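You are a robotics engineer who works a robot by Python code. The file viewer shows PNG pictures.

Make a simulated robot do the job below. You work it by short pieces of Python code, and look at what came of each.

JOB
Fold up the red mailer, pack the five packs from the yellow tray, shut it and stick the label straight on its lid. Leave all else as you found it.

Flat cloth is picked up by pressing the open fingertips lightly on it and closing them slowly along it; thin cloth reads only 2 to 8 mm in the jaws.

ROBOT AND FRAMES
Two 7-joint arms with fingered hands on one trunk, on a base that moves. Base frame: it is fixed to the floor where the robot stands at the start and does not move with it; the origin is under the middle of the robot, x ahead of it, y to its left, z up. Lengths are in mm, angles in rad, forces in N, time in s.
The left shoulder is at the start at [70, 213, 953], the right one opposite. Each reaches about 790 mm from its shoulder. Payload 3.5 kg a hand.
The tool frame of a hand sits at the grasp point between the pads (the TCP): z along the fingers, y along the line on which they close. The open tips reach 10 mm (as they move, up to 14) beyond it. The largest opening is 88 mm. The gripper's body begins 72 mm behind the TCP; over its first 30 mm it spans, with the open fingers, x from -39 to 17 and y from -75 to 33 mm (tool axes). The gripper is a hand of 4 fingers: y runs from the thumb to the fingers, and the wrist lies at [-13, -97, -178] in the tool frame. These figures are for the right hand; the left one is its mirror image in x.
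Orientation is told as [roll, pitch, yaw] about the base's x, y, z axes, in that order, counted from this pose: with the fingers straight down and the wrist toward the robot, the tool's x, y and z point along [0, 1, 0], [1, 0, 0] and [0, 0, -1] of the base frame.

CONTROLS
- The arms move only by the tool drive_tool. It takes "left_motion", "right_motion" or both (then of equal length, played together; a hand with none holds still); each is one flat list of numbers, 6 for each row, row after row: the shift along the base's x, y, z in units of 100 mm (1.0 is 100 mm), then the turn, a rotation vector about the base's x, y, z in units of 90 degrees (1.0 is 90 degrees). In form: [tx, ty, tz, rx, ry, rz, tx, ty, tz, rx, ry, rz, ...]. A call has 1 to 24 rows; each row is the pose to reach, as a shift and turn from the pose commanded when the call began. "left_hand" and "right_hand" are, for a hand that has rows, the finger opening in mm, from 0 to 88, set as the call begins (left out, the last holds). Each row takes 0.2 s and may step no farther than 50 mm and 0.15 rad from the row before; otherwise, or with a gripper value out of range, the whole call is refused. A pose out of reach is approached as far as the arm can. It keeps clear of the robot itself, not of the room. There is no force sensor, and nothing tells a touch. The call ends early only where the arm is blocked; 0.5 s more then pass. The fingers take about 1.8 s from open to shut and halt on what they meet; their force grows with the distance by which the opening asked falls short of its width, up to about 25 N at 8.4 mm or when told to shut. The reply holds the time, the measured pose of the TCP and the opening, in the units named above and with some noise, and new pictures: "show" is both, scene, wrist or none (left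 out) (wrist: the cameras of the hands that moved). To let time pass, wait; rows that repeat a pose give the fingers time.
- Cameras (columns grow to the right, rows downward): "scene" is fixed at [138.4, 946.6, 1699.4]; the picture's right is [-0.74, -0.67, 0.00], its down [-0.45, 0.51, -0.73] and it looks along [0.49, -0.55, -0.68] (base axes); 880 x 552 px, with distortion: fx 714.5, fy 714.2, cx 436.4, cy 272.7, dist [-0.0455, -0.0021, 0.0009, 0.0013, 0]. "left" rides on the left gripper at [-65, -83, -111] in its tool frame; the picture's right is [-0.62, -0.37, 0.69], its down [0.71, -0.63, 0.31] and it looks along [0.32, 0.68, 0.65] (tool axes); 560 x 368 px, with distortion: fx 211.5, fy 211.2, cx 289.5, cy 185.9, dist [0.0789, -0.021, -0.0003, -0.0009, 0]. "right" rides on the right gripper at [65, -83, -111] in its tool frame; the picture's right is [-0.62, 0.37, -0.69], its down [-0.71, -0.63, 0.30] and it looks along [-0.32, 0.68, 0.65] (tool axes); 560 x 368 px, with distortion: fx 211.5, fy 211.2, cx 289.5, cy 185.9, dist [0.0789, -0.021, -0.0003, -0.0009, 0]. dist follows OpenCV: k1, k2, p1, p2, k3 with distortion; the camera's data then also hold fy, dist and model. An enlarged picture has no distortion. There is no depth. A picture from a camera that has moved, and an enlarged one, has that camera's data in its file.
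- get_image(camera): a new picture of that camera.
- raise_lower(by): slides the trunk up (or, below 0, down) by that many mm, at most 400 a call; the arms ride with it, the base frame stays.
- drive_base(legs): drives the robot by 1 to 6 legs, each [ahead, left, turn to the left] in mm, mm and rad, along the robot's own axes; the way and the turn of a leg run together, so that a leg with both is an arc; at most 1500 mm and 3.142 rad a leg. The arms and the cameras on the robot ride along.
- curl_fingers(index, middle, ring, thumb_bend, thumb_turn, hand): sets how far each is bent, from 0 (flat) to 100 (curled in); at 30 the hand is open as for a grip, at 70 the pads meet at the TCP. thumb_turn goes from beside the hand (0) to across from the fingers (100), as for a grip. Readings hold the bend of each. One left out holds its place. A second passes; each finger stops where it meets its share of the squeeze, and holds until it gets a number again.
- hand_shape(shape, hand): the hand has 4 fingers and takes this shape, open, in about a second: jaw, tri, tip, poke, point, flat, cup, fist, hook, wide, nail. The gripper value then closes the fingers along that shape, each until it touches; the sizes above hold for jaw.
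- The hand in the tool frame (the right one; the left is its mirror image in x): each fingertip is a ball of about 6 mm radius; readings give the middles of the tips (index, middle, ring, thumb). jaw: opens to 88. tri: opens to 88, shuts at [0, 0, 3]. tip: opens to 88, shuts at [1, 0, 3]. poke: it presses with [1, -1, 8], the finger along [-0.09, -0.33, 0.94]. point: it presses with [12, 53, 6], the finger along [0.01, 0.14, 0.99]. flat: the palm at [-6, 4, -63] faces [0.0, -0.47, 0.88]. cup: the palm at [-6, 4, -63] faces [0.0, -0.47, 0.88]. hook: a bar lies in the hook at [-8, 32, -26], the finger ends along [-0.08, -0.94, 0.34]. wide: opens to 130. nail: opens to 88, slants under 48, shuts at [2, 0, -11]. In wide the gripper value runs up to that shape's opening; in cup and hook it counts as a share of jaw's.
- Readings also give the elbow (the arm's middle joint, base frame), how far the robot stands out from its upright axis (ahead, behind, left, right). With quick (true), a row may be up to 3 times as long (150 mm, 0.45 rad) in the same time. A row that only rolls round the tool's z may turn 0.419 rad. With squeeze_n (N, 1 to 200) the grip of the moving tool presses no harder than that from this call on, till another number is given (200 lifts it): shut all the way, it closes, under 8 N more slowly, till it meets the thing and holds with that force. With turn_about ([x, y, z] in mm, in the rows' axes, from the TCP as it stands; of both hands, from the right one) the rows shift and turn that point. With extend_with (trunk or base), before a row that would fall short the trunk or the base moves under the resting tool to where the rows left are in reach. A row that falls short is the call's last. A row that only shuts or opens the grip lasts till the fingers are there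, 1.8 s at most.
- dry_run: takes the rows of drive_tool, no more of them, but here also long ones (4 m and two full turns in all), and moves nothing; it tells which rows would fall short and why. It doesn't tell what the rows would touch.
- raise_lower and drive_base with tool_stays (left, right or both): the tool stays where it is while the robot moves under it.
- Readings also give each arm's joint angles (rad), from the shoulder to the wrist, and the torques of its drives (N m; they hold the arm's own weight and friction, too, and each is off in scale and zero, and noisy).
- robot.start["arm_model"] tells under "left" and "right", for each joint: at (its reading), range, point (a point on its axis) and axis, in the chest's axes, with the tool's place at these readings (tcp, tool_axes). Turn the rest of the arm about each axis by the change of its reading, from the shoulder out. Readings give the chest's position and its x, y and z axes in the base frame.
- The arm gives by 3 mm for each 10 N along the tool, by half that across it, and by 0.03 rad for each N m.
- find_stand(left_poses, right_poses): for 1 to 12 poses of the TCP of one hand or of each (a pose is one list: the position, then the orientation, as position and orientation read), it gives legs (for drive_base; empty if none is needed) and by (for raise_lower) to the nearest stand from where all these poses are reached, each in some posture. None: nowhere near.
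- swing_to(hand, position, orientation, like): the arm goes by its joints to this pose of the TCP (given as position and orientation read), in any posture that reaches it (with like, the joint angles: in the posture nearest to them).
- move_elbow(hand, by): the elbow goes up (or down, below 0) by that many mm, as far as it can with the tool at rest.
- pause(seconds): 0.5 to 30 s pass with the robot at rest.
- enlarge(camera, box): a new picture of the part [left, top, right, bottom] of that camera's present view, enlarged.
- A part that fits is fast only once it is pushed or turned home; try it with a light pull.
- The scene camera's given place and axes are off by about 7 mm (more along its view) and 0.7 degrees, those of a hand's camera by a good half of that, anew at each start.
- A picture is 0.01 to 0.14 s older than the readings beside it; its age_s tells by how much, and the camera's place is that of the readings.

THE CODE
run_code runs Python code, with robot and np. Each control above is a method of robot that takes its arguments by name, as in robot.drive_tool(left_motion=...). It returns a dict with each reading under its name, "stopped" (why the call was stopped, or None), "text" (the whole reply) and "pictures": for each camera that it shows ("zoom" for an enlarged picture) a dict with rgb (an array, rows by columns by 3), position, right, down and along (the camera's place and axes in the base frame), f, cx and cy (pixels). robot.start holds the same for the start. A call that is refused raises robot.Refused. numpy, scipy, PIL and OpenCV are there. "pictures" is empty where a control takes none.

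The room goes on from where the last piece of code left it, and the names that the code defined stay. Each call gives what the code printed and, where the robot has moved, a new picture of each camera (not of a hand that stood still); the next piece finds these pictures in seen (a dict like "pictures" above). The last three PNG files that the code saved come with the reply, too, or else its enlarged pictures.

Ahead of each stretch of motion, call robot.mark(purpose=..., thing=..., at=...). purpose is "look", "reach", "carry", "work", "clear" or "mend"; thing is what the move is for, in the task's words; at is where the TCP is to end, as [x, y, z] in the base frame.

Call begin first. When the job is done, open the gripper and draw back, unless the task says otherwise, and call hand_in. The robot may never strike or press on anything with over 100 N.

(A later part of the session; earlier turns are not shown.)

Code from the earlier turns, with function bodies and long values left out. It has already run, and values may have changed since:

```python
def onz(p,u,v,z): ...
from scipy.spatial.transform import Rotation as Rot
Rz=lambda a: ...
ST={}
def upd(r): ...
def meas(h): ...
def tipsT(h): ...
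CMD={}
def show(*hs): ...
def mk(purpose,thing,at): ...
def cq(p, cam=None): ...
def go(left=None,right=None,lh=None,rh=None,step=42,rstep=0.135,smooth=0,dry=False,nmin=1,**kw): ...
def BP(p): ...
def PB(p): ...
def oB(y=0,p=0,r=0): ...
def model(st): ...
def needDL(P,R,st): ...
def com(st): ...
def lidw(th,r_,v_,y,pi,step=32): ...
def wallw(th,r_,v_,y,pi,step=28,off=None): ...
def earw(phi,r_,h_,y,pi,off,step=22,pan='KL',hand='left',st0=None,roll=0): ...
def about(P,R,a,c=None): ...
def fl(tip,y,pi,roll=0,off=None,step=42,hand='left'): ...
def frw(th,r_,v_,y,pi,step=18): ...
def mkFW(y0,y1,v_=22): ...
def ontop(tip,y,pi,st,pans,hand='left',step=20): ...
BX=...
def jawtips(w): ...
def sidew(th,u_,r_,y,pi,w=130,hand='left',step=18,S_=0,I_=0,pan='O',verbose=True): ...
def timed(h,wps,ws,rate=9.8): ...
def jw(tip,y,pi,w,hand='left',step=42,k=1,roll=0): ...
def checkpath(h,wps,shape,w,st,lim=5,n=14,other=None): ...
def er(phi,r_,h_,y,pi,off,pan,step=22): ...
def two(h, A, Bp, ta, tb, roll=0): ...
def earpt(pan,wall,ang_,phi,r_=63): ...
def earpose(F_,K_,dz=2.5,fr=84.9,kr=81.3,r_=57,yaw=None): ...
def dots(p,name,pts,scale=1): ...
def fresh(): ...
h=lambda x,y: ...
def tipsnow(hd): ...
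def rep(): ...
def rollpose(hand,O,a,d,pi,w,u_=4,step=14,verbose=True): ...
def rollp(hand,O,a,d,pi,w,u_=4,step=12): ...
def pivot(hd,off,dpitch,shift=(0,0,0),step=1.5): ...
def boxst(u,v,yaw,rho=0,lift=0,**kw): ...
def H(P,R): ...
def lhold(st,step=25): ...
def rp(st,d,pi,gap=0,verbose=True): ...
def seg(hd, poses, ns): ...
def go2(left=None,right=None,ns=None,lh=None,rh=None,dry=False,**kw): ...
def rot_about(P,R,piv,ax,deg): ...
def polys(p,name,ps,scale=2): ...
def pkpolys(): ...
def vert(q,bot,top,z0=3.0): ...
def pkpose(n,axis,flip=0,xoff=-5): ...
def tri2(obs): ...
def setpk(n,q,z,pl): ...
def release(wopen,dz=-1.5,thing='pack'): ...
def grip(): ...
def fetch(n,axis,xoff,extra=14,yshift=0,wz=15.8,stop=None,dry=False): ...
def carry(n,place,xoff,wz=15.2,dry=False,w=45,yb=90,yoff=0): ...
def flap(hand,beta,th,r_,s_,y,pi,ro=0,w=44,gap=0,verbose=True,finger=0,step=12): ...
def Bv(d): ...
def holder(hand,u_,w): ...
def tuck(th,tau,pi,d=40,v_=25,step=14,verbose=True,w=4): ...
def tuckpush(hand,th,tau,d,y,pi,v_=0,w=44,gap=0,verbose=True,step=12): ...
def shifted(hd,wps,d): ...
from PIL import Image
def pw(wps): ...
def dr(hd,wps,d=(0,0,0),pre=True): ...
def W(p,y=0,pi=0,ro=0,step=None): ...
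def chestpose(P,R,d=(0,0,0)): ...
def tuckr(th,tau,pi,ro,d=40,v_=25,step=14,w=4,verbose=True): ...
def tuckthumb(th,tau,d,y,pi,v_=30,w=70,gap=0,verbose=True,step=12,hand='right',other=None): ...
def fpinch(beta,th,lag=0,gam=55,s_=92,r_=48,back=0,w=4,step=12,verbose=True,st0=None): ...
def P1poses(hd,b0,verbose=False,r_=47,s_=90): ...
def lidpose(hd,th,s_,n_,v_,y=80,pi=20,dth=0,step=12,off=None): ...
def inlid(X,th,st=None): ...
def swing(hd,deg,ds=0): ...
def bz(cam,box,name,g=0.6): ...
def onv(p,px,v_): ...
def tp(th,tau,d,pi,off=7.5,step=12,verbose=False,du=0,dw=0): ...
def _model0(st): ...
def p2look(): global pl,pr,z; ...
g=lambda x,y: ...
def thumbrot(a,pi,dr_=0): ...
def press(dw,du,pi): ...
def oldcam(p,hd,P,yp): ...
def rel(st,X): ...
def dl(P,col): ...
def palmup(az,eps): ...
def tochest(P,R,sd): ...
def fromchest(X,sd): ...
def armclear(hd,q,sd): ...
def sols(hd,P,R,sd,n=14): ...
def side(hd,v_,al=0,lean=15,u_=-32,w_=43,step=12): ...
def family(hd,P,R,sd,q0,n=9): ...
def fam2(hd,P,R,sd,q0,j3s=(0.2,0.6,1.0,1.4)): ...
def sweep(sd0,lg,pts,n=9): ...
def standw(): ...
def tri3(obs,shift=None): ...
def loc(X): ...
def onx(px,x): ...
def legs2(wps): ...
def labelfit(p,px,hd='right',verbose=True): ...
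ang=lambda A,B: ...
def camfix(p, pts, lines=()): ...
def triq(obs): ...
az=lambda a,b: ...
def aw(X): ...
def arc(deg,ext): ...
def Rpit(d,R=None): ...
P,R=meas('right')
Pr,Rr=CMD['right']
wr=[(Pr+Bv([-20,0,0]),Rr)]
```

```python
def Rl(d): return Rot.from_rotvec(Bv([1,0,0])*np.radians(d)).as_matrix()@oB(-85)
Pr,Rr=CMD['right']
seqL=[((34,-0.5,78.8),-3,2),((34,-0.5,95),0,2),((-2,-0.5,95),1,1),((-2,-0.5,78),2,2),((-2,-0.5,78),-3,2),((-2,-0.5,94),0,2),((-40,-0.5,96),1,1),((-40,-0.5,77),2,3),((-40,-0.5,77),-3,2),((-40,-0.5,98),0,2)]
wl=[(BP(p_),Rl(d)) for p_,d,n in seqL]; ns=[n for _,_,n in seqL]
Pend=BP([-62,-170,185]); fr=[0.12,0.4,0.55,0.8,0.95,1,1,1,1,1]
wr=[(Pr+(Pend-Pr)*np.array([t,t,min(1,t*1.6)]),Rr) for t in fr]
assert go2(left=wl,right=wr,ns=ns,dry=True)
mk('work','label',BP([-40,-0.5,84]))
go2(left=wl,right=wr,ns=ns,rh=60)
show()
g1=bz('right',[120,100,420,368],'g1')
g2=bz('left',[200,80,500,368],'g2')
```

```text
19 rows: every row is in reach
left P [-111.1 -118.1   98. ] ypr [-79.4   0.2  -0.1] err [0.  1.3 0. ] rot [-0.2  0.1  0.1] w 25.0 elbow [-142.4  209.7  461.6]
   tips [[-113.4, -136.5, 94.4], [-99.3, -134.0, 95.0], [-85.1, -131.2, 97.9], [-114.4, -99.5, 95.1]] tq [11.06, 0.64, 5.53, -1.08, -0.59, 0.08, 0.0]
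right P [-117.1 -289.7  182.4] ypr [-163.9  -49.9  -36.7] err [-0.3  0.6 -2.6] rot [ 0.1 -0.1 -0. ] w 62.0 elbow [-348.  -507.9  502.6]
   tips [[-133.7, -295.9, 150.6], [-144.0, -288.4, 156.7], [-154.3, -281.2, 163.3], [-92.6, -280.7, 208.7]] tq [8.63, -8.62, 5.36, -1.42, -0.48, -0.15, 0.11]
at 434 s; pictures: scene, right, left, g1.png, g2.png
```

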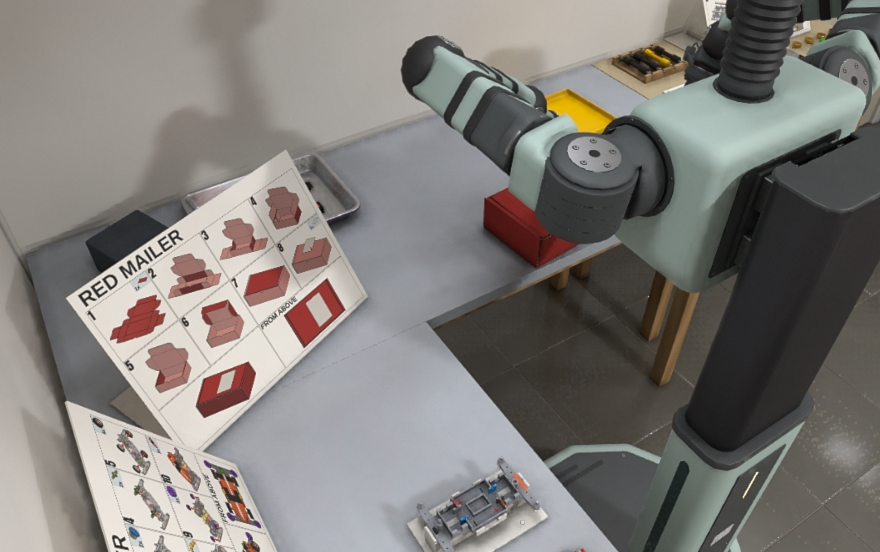

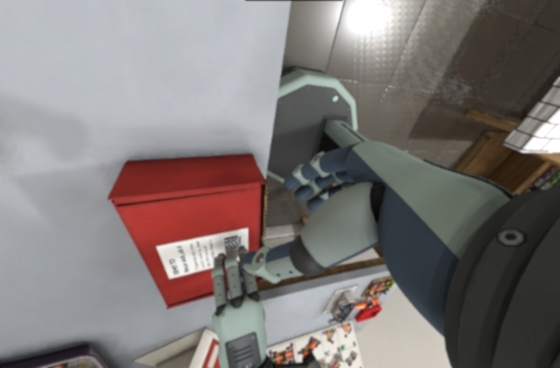

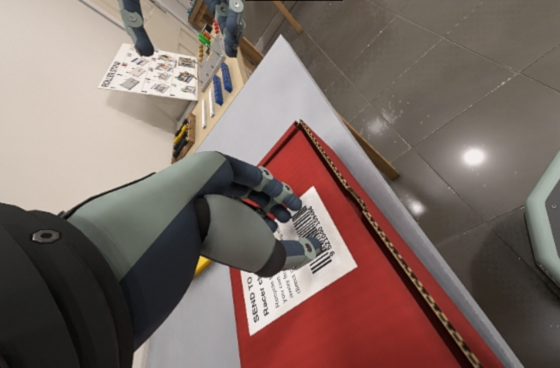

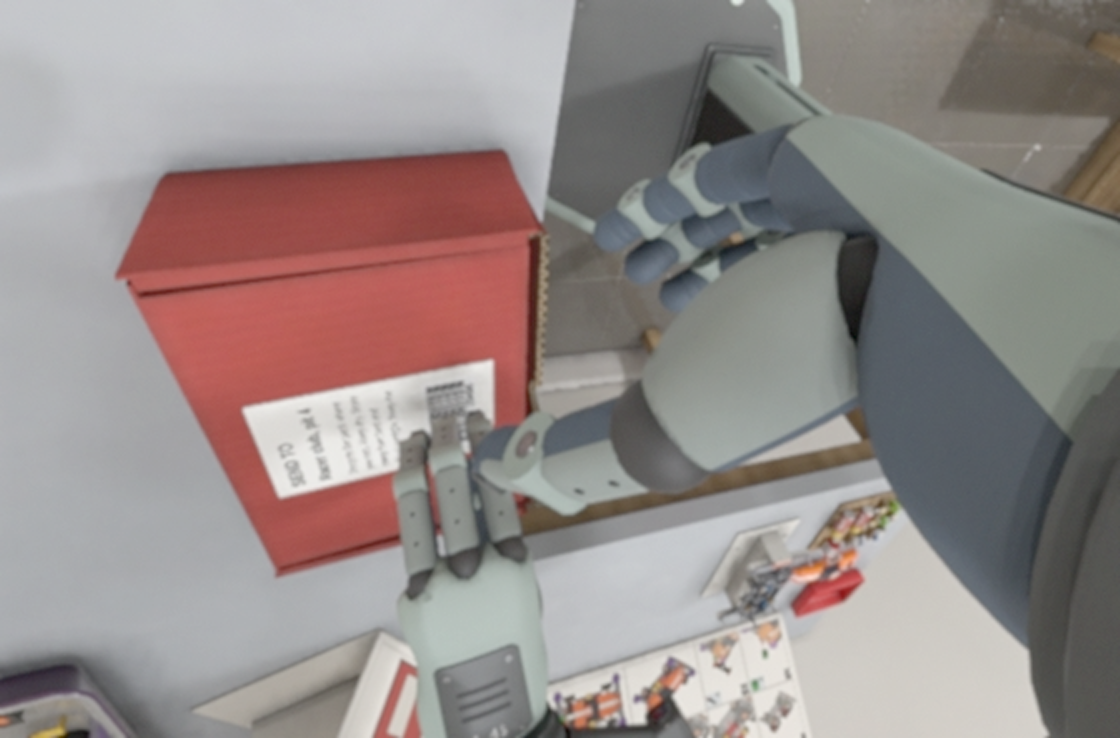

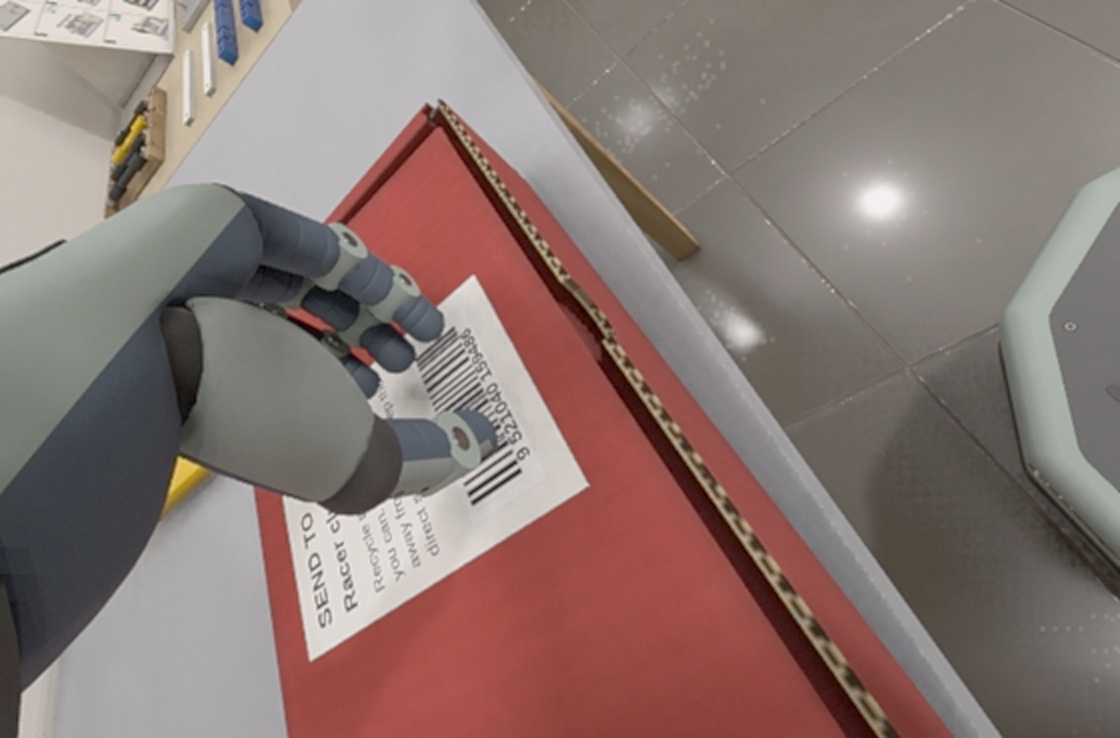

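```python
qL_=cq(g2); qR=cq(g1)
zl=lambda u:76.25+u*3.5/148+0.3
def onlid(q,a):
    X=onz(q,*h(*a),76.5)
    for _ in range(3): X=onz(q,*h(*a),zl(PB(X)[0]))
    return PB(X)
A={k:onlid(qL_,a) for k,a in dict(FL=(310,662),NL=(589,486),NR=(473,275),h1=(254,490),h2=(287,737),f1=(440,128),f2=(840,737),F2=(284,497)).items()}
print('L',{k:v.round(1).tolist() for k,v in A.items()})
Bq={k:onlid(qR,a) for k,a in dict(FL=(279,498),FR=(243,407),NR=(493,360),hR=(136,295),hL=(277,567),fR=(527,243)).items()}
print('R',{k:v.round(1).tolist() for k,v in Bq.items()})
print('left edge',az(A['FL'],A['NL']),'near edge',az(A['NL'],A['NR'])-90,'hinge',az(A['h2'],A['h1'])-90,'front',az(A['f2'],A['f1'])-90)
print('right edge',az(Bq['FR'],Bq['NR']),'far edge',az(Bq['FL'],Bq['FR'])-90,'hinge',az(Bq['hL'],Bq['hR'])-90,'side',az(Bq['hR'],Bq['fR']))
for k,a,b in (('FL',(279,498),(310,662)),('NR',(493,360),(473,275)),('lid fR',(527,243),(440,128)),('wall R',(546,234),(441,100))):
    X,e=triq([(qR,a),(qL_,b)]); print(k,PB(X).round(1),e)
n1=bz('left',[235,225,375,345],'n1',g=0.8)
n2=bz('right',[140,215,270,295],'n2',g=0.8)
```

```text
L {'FL': [56.6, 37.8, 77.9], 'NL': [-54.7, 39.0, 75.3], 'NR': [-54.9, -35.3, 75.3], 'h1': [72.7, -28.8, 78.3], 'h2': [73.0, 52.5, 78.3], 'f1': [-73.0, -103.0, 74.8], 'f2': [-72.3, 93.8, 74.8], 'F2': [55.5, -16.7, 77.9]}
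R {'FL': [58.1, 36.5, 77.9], 'FR': [56.4, -40.3, 77.9], 'NR': [-56.9, -39.0, 75.2], 'hR': [73.7, -113.2, 78.3], 'hL': [73.9, 105.2, 78.3], 'fR': [-73.9, -112.6, 74.8]}
left edge -0.6 near edge -0.20000000000000284 hinge -0.20000000000000284 front -0.20000000000000284
right edge -0.7 far edge -1.2999999999999972 hinge -0.09999999999999432 side -0.2
FL [58.2 37.5 77. ] [0.3, 0.3]
NR [-55.8 -36.7  73.8] [1.4, 1.4]
lid fR [ -73.3 -109.    70.7] [1.5, 1.5]
wall R [ -81.1 -116.    74.6] [1.5, 1.5]
at 434 s; pictures: n1.png, n2.png
```

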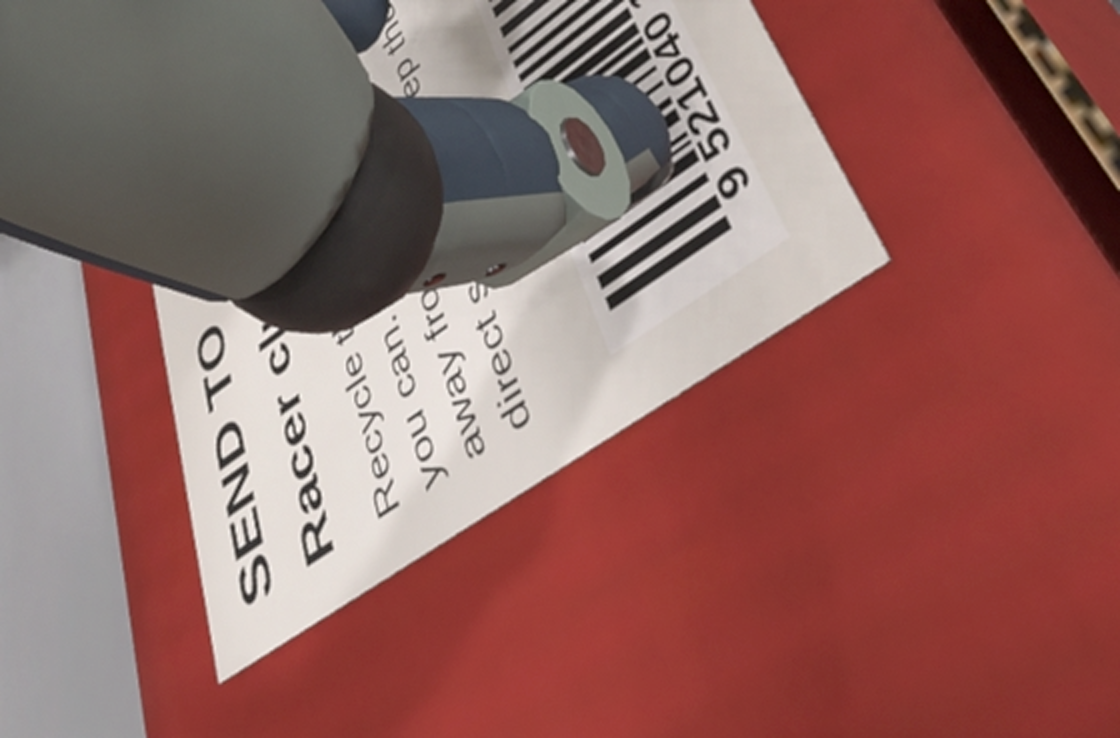

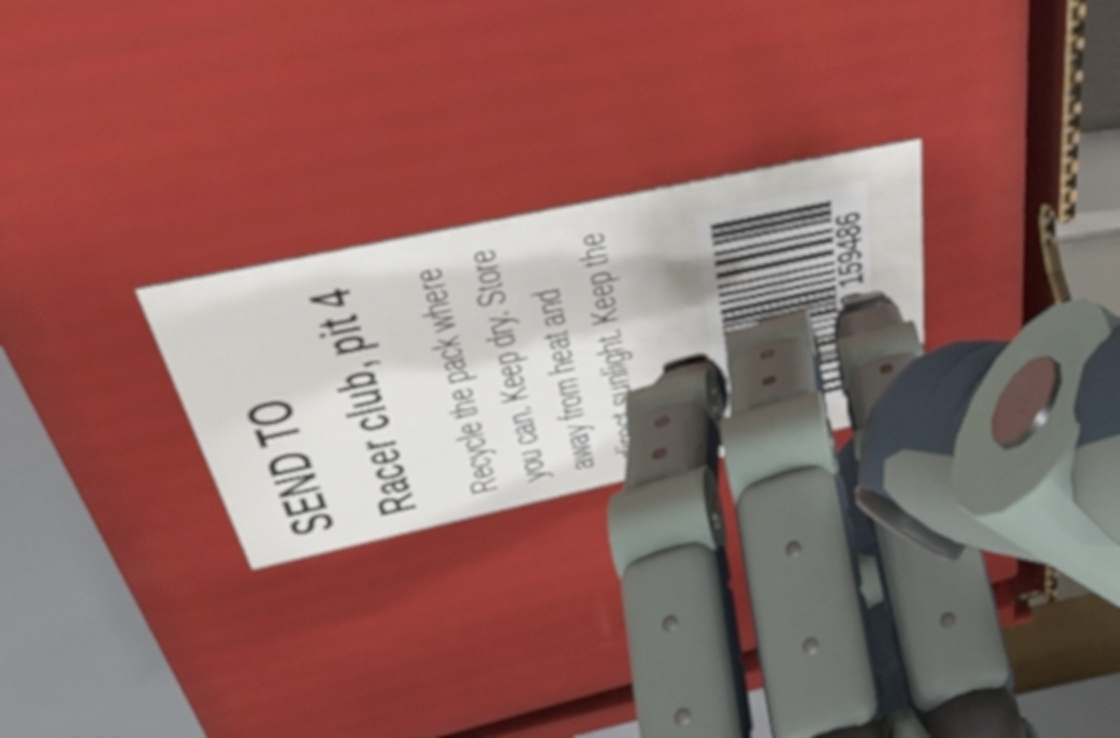

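```python
Pe=BP([-15,175,205])
wl=[(BP([-36,25,135]),oB(-82)),(Pe,oB(-62))]
assert go(left=wl,step=40,smooth=1,dry=True)
mk('clear','mailer',Pe)
go(left=wl,step=40,smooth=1,lh=70)
show()
o1=bz('left',[250,20,530,280],'o1',g=0.7)
o2=bz('right',[95,140,295,320],'o2',g=0.7)
o3=bz('scene',[0,0,880,552],'o3',g=0.9)
```

```text
6 rows: every row is in reach
left P [-102.7   59.   205.8] ypr [-56.3   0.1   0.2] err [0.4 1.4 0.8] rot [-0.  -0.2  0.2] w 71.0 elbow [-229.   377.9  538.7]
   tips [[-83.6, 22.7, 202.8], [-72.4, 29.8, 202.7], [-60.3, 38.0, 206.3], [-126.0, 93.3, 202.2]] tq [8.8, -1.57, 5.26, -1.5, -0.48, 0.14, 0.05]
right P [-118.  -289.8  184.4] ypr [-163.7  -50.1  -36.6] err [-1.2  0.4 -0.6] rot [ 0.1 -0.3  0.1] w 62.0 elbow [-349.4 -510.9  499.9]
   tips [[-134.5, -296.1, 152.5], [-144.8, -288.7, 158.6], [-155.2, -281.4, 165.2], [-93.6, -280.8, 210.8]] tq [8.6, -8.58, 5.43, -1.55, -0.54, -0.17, 0.13]
at 436 s; pictures: scene, left, o1.png, o2.png, o3.png
```

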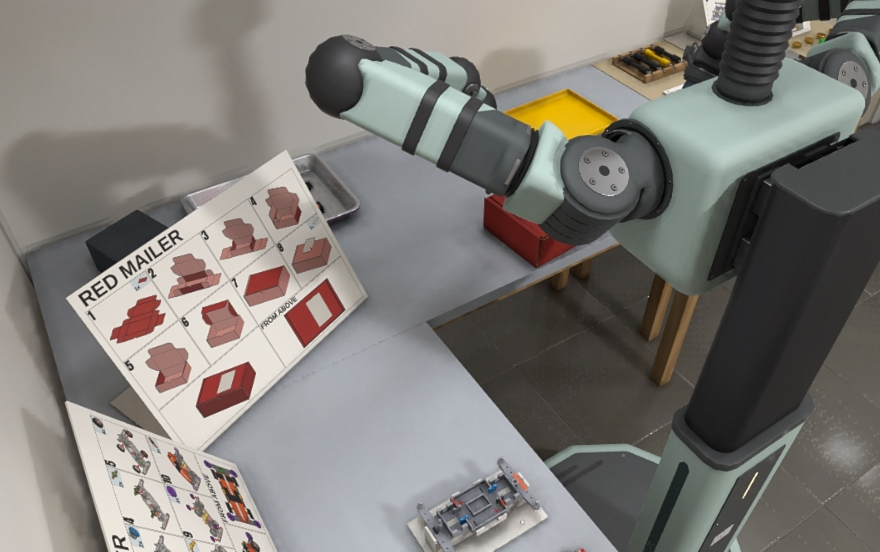

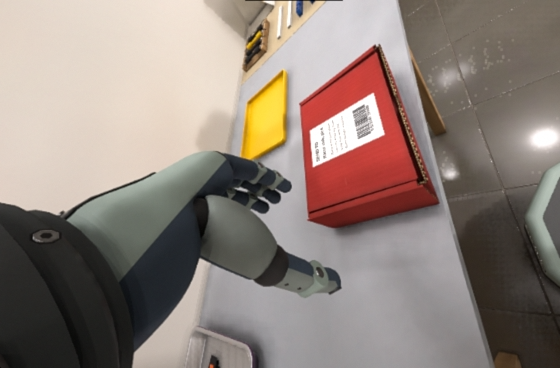

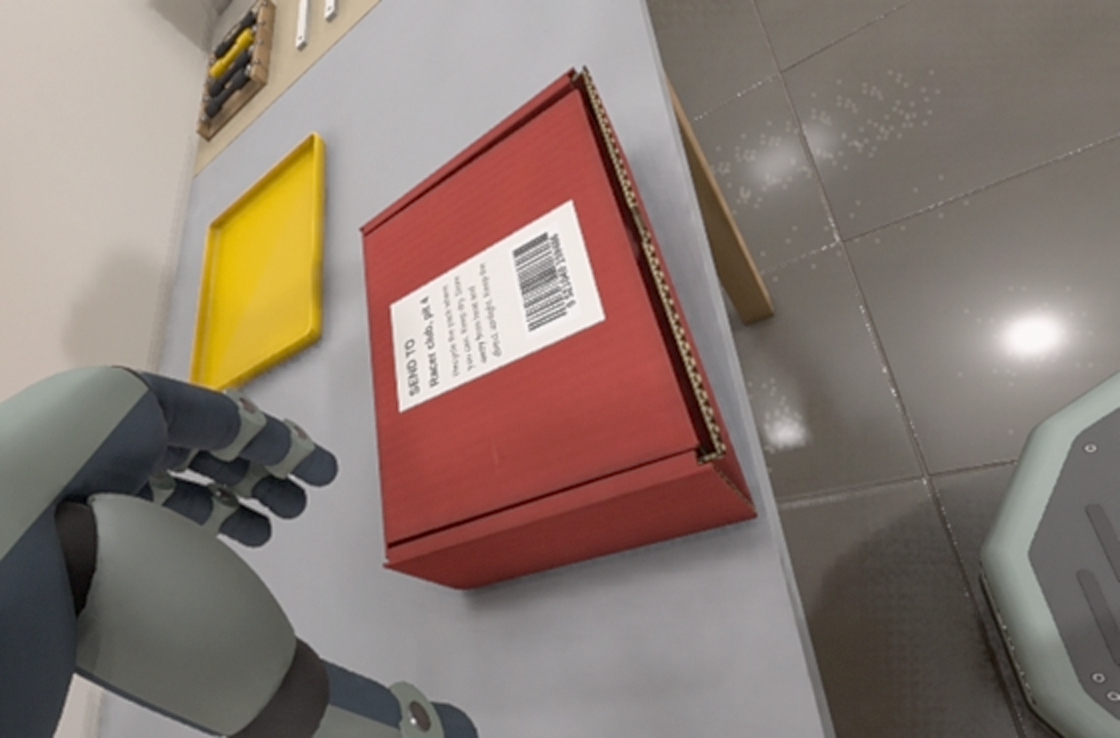

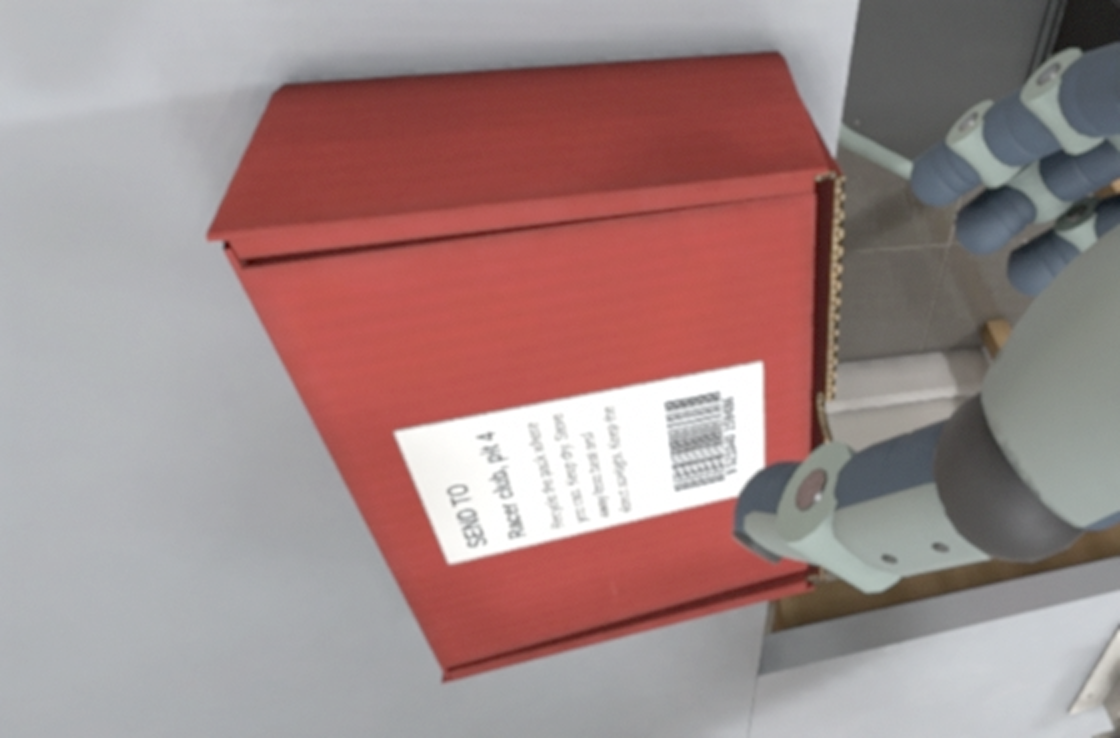

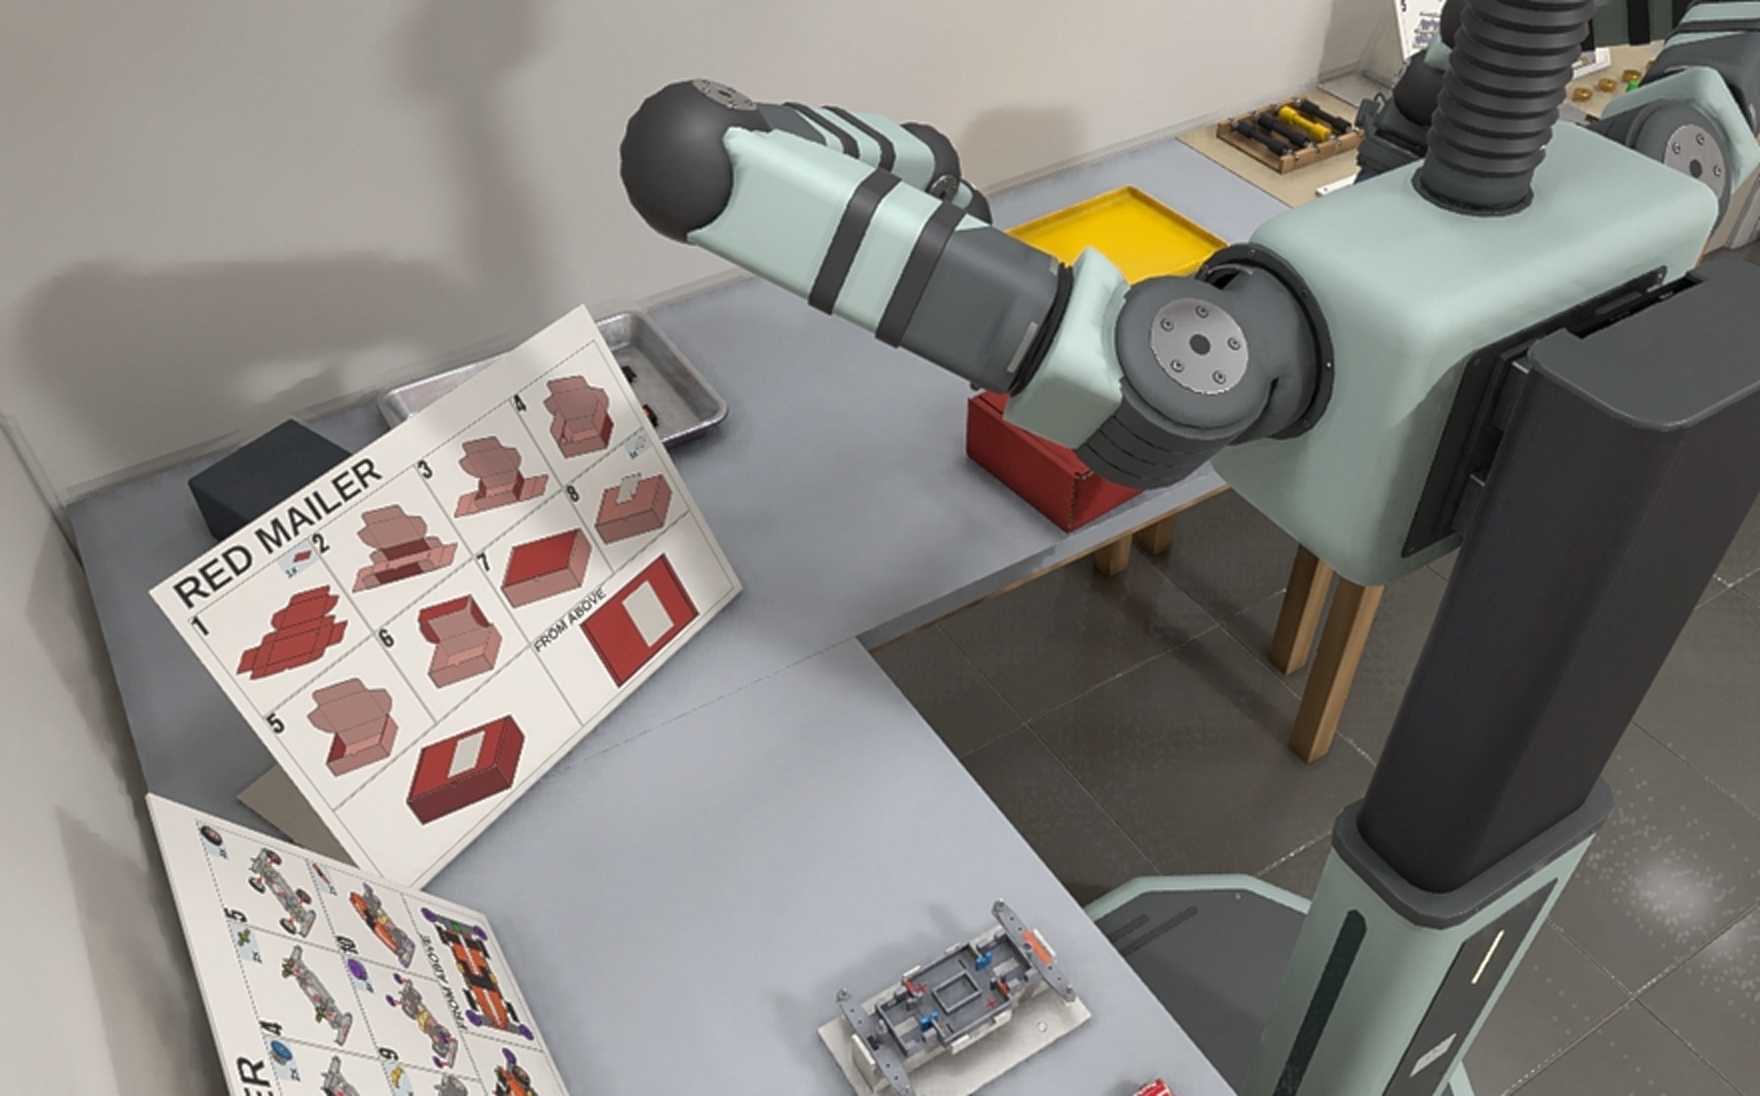

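```python
a=robot.start['pictures']['scene']['rgb']; b=robot.get_image(camera='scene')['pictures']['scene']['rgb']
d=np.clip(np.abs(a.astype(int)-b.astype(int))*3,0,255).astype(np.uint8)
Image.fromarray(np.vstack([np.hstack([a,b]),np.hstack([d,((a.astype(int)+b)//2).astype(np.uint8)])])).save('cmp.png')
```

```text
at 436 s; pictures: cmp.png
```

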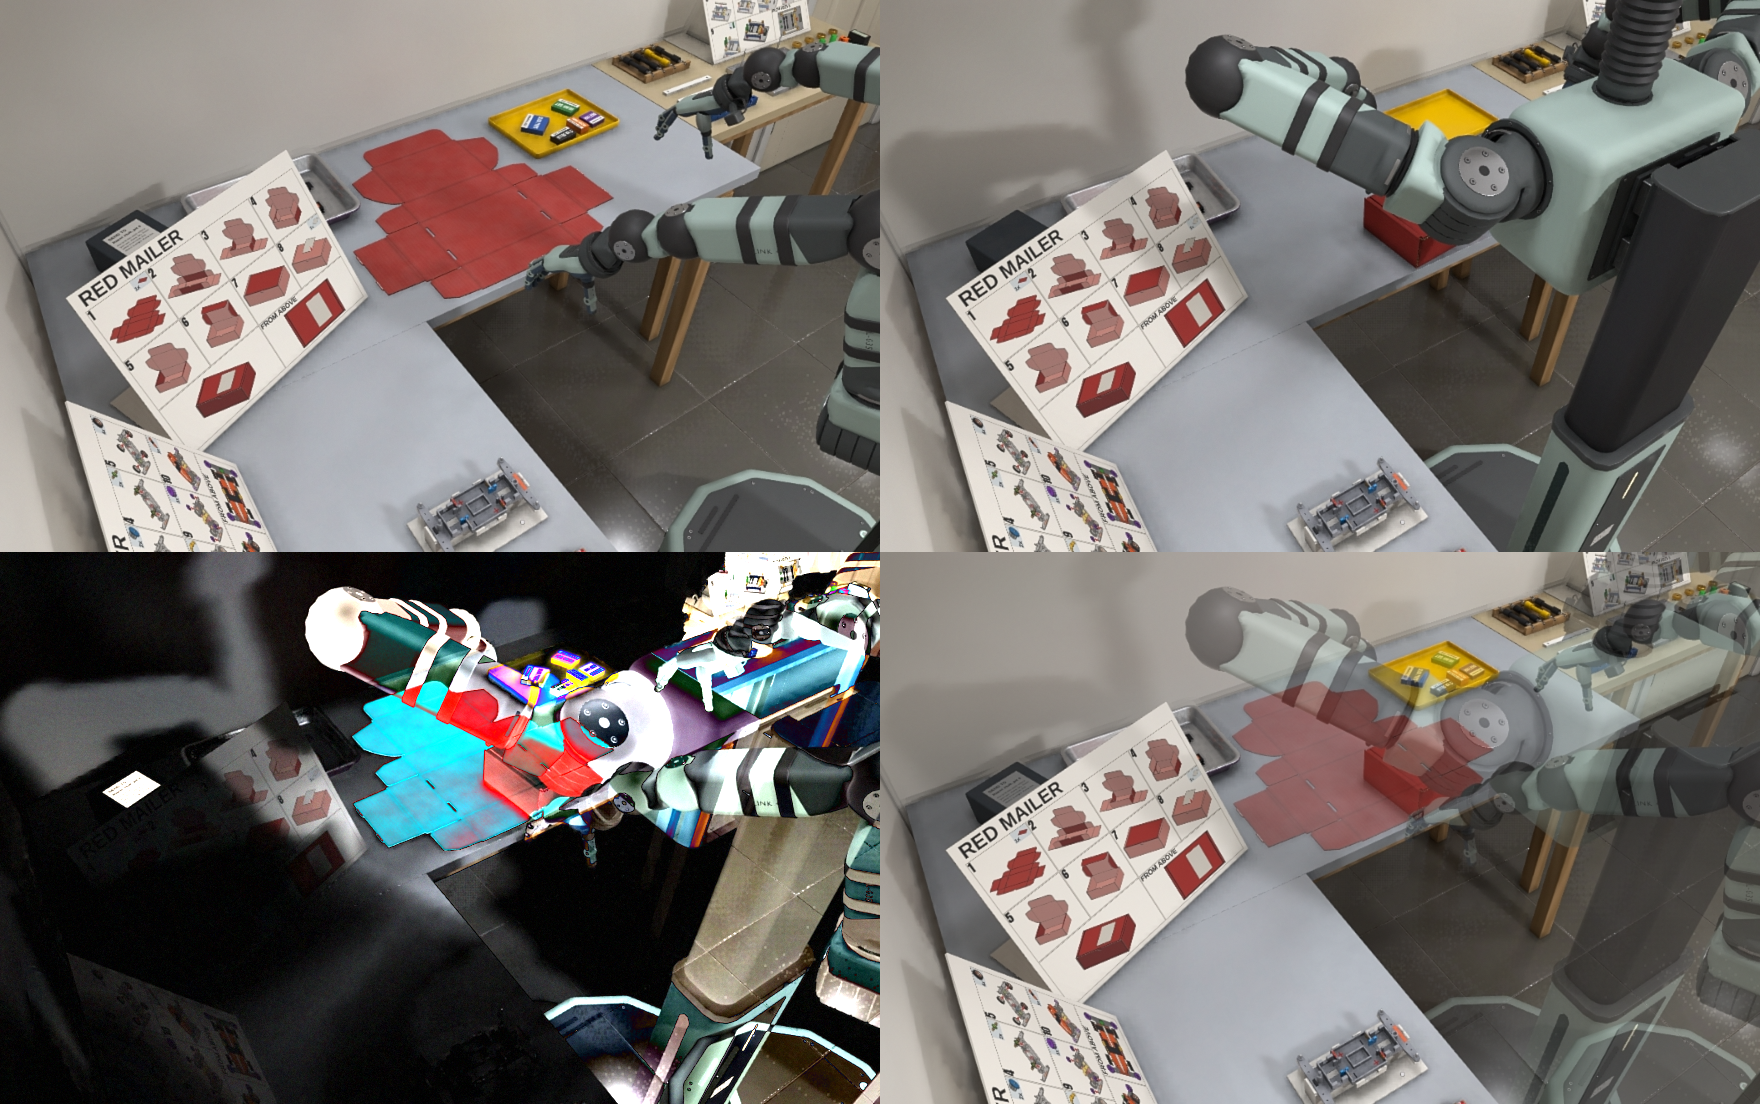

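Request:
hand_in()

```text
Handed in.
```

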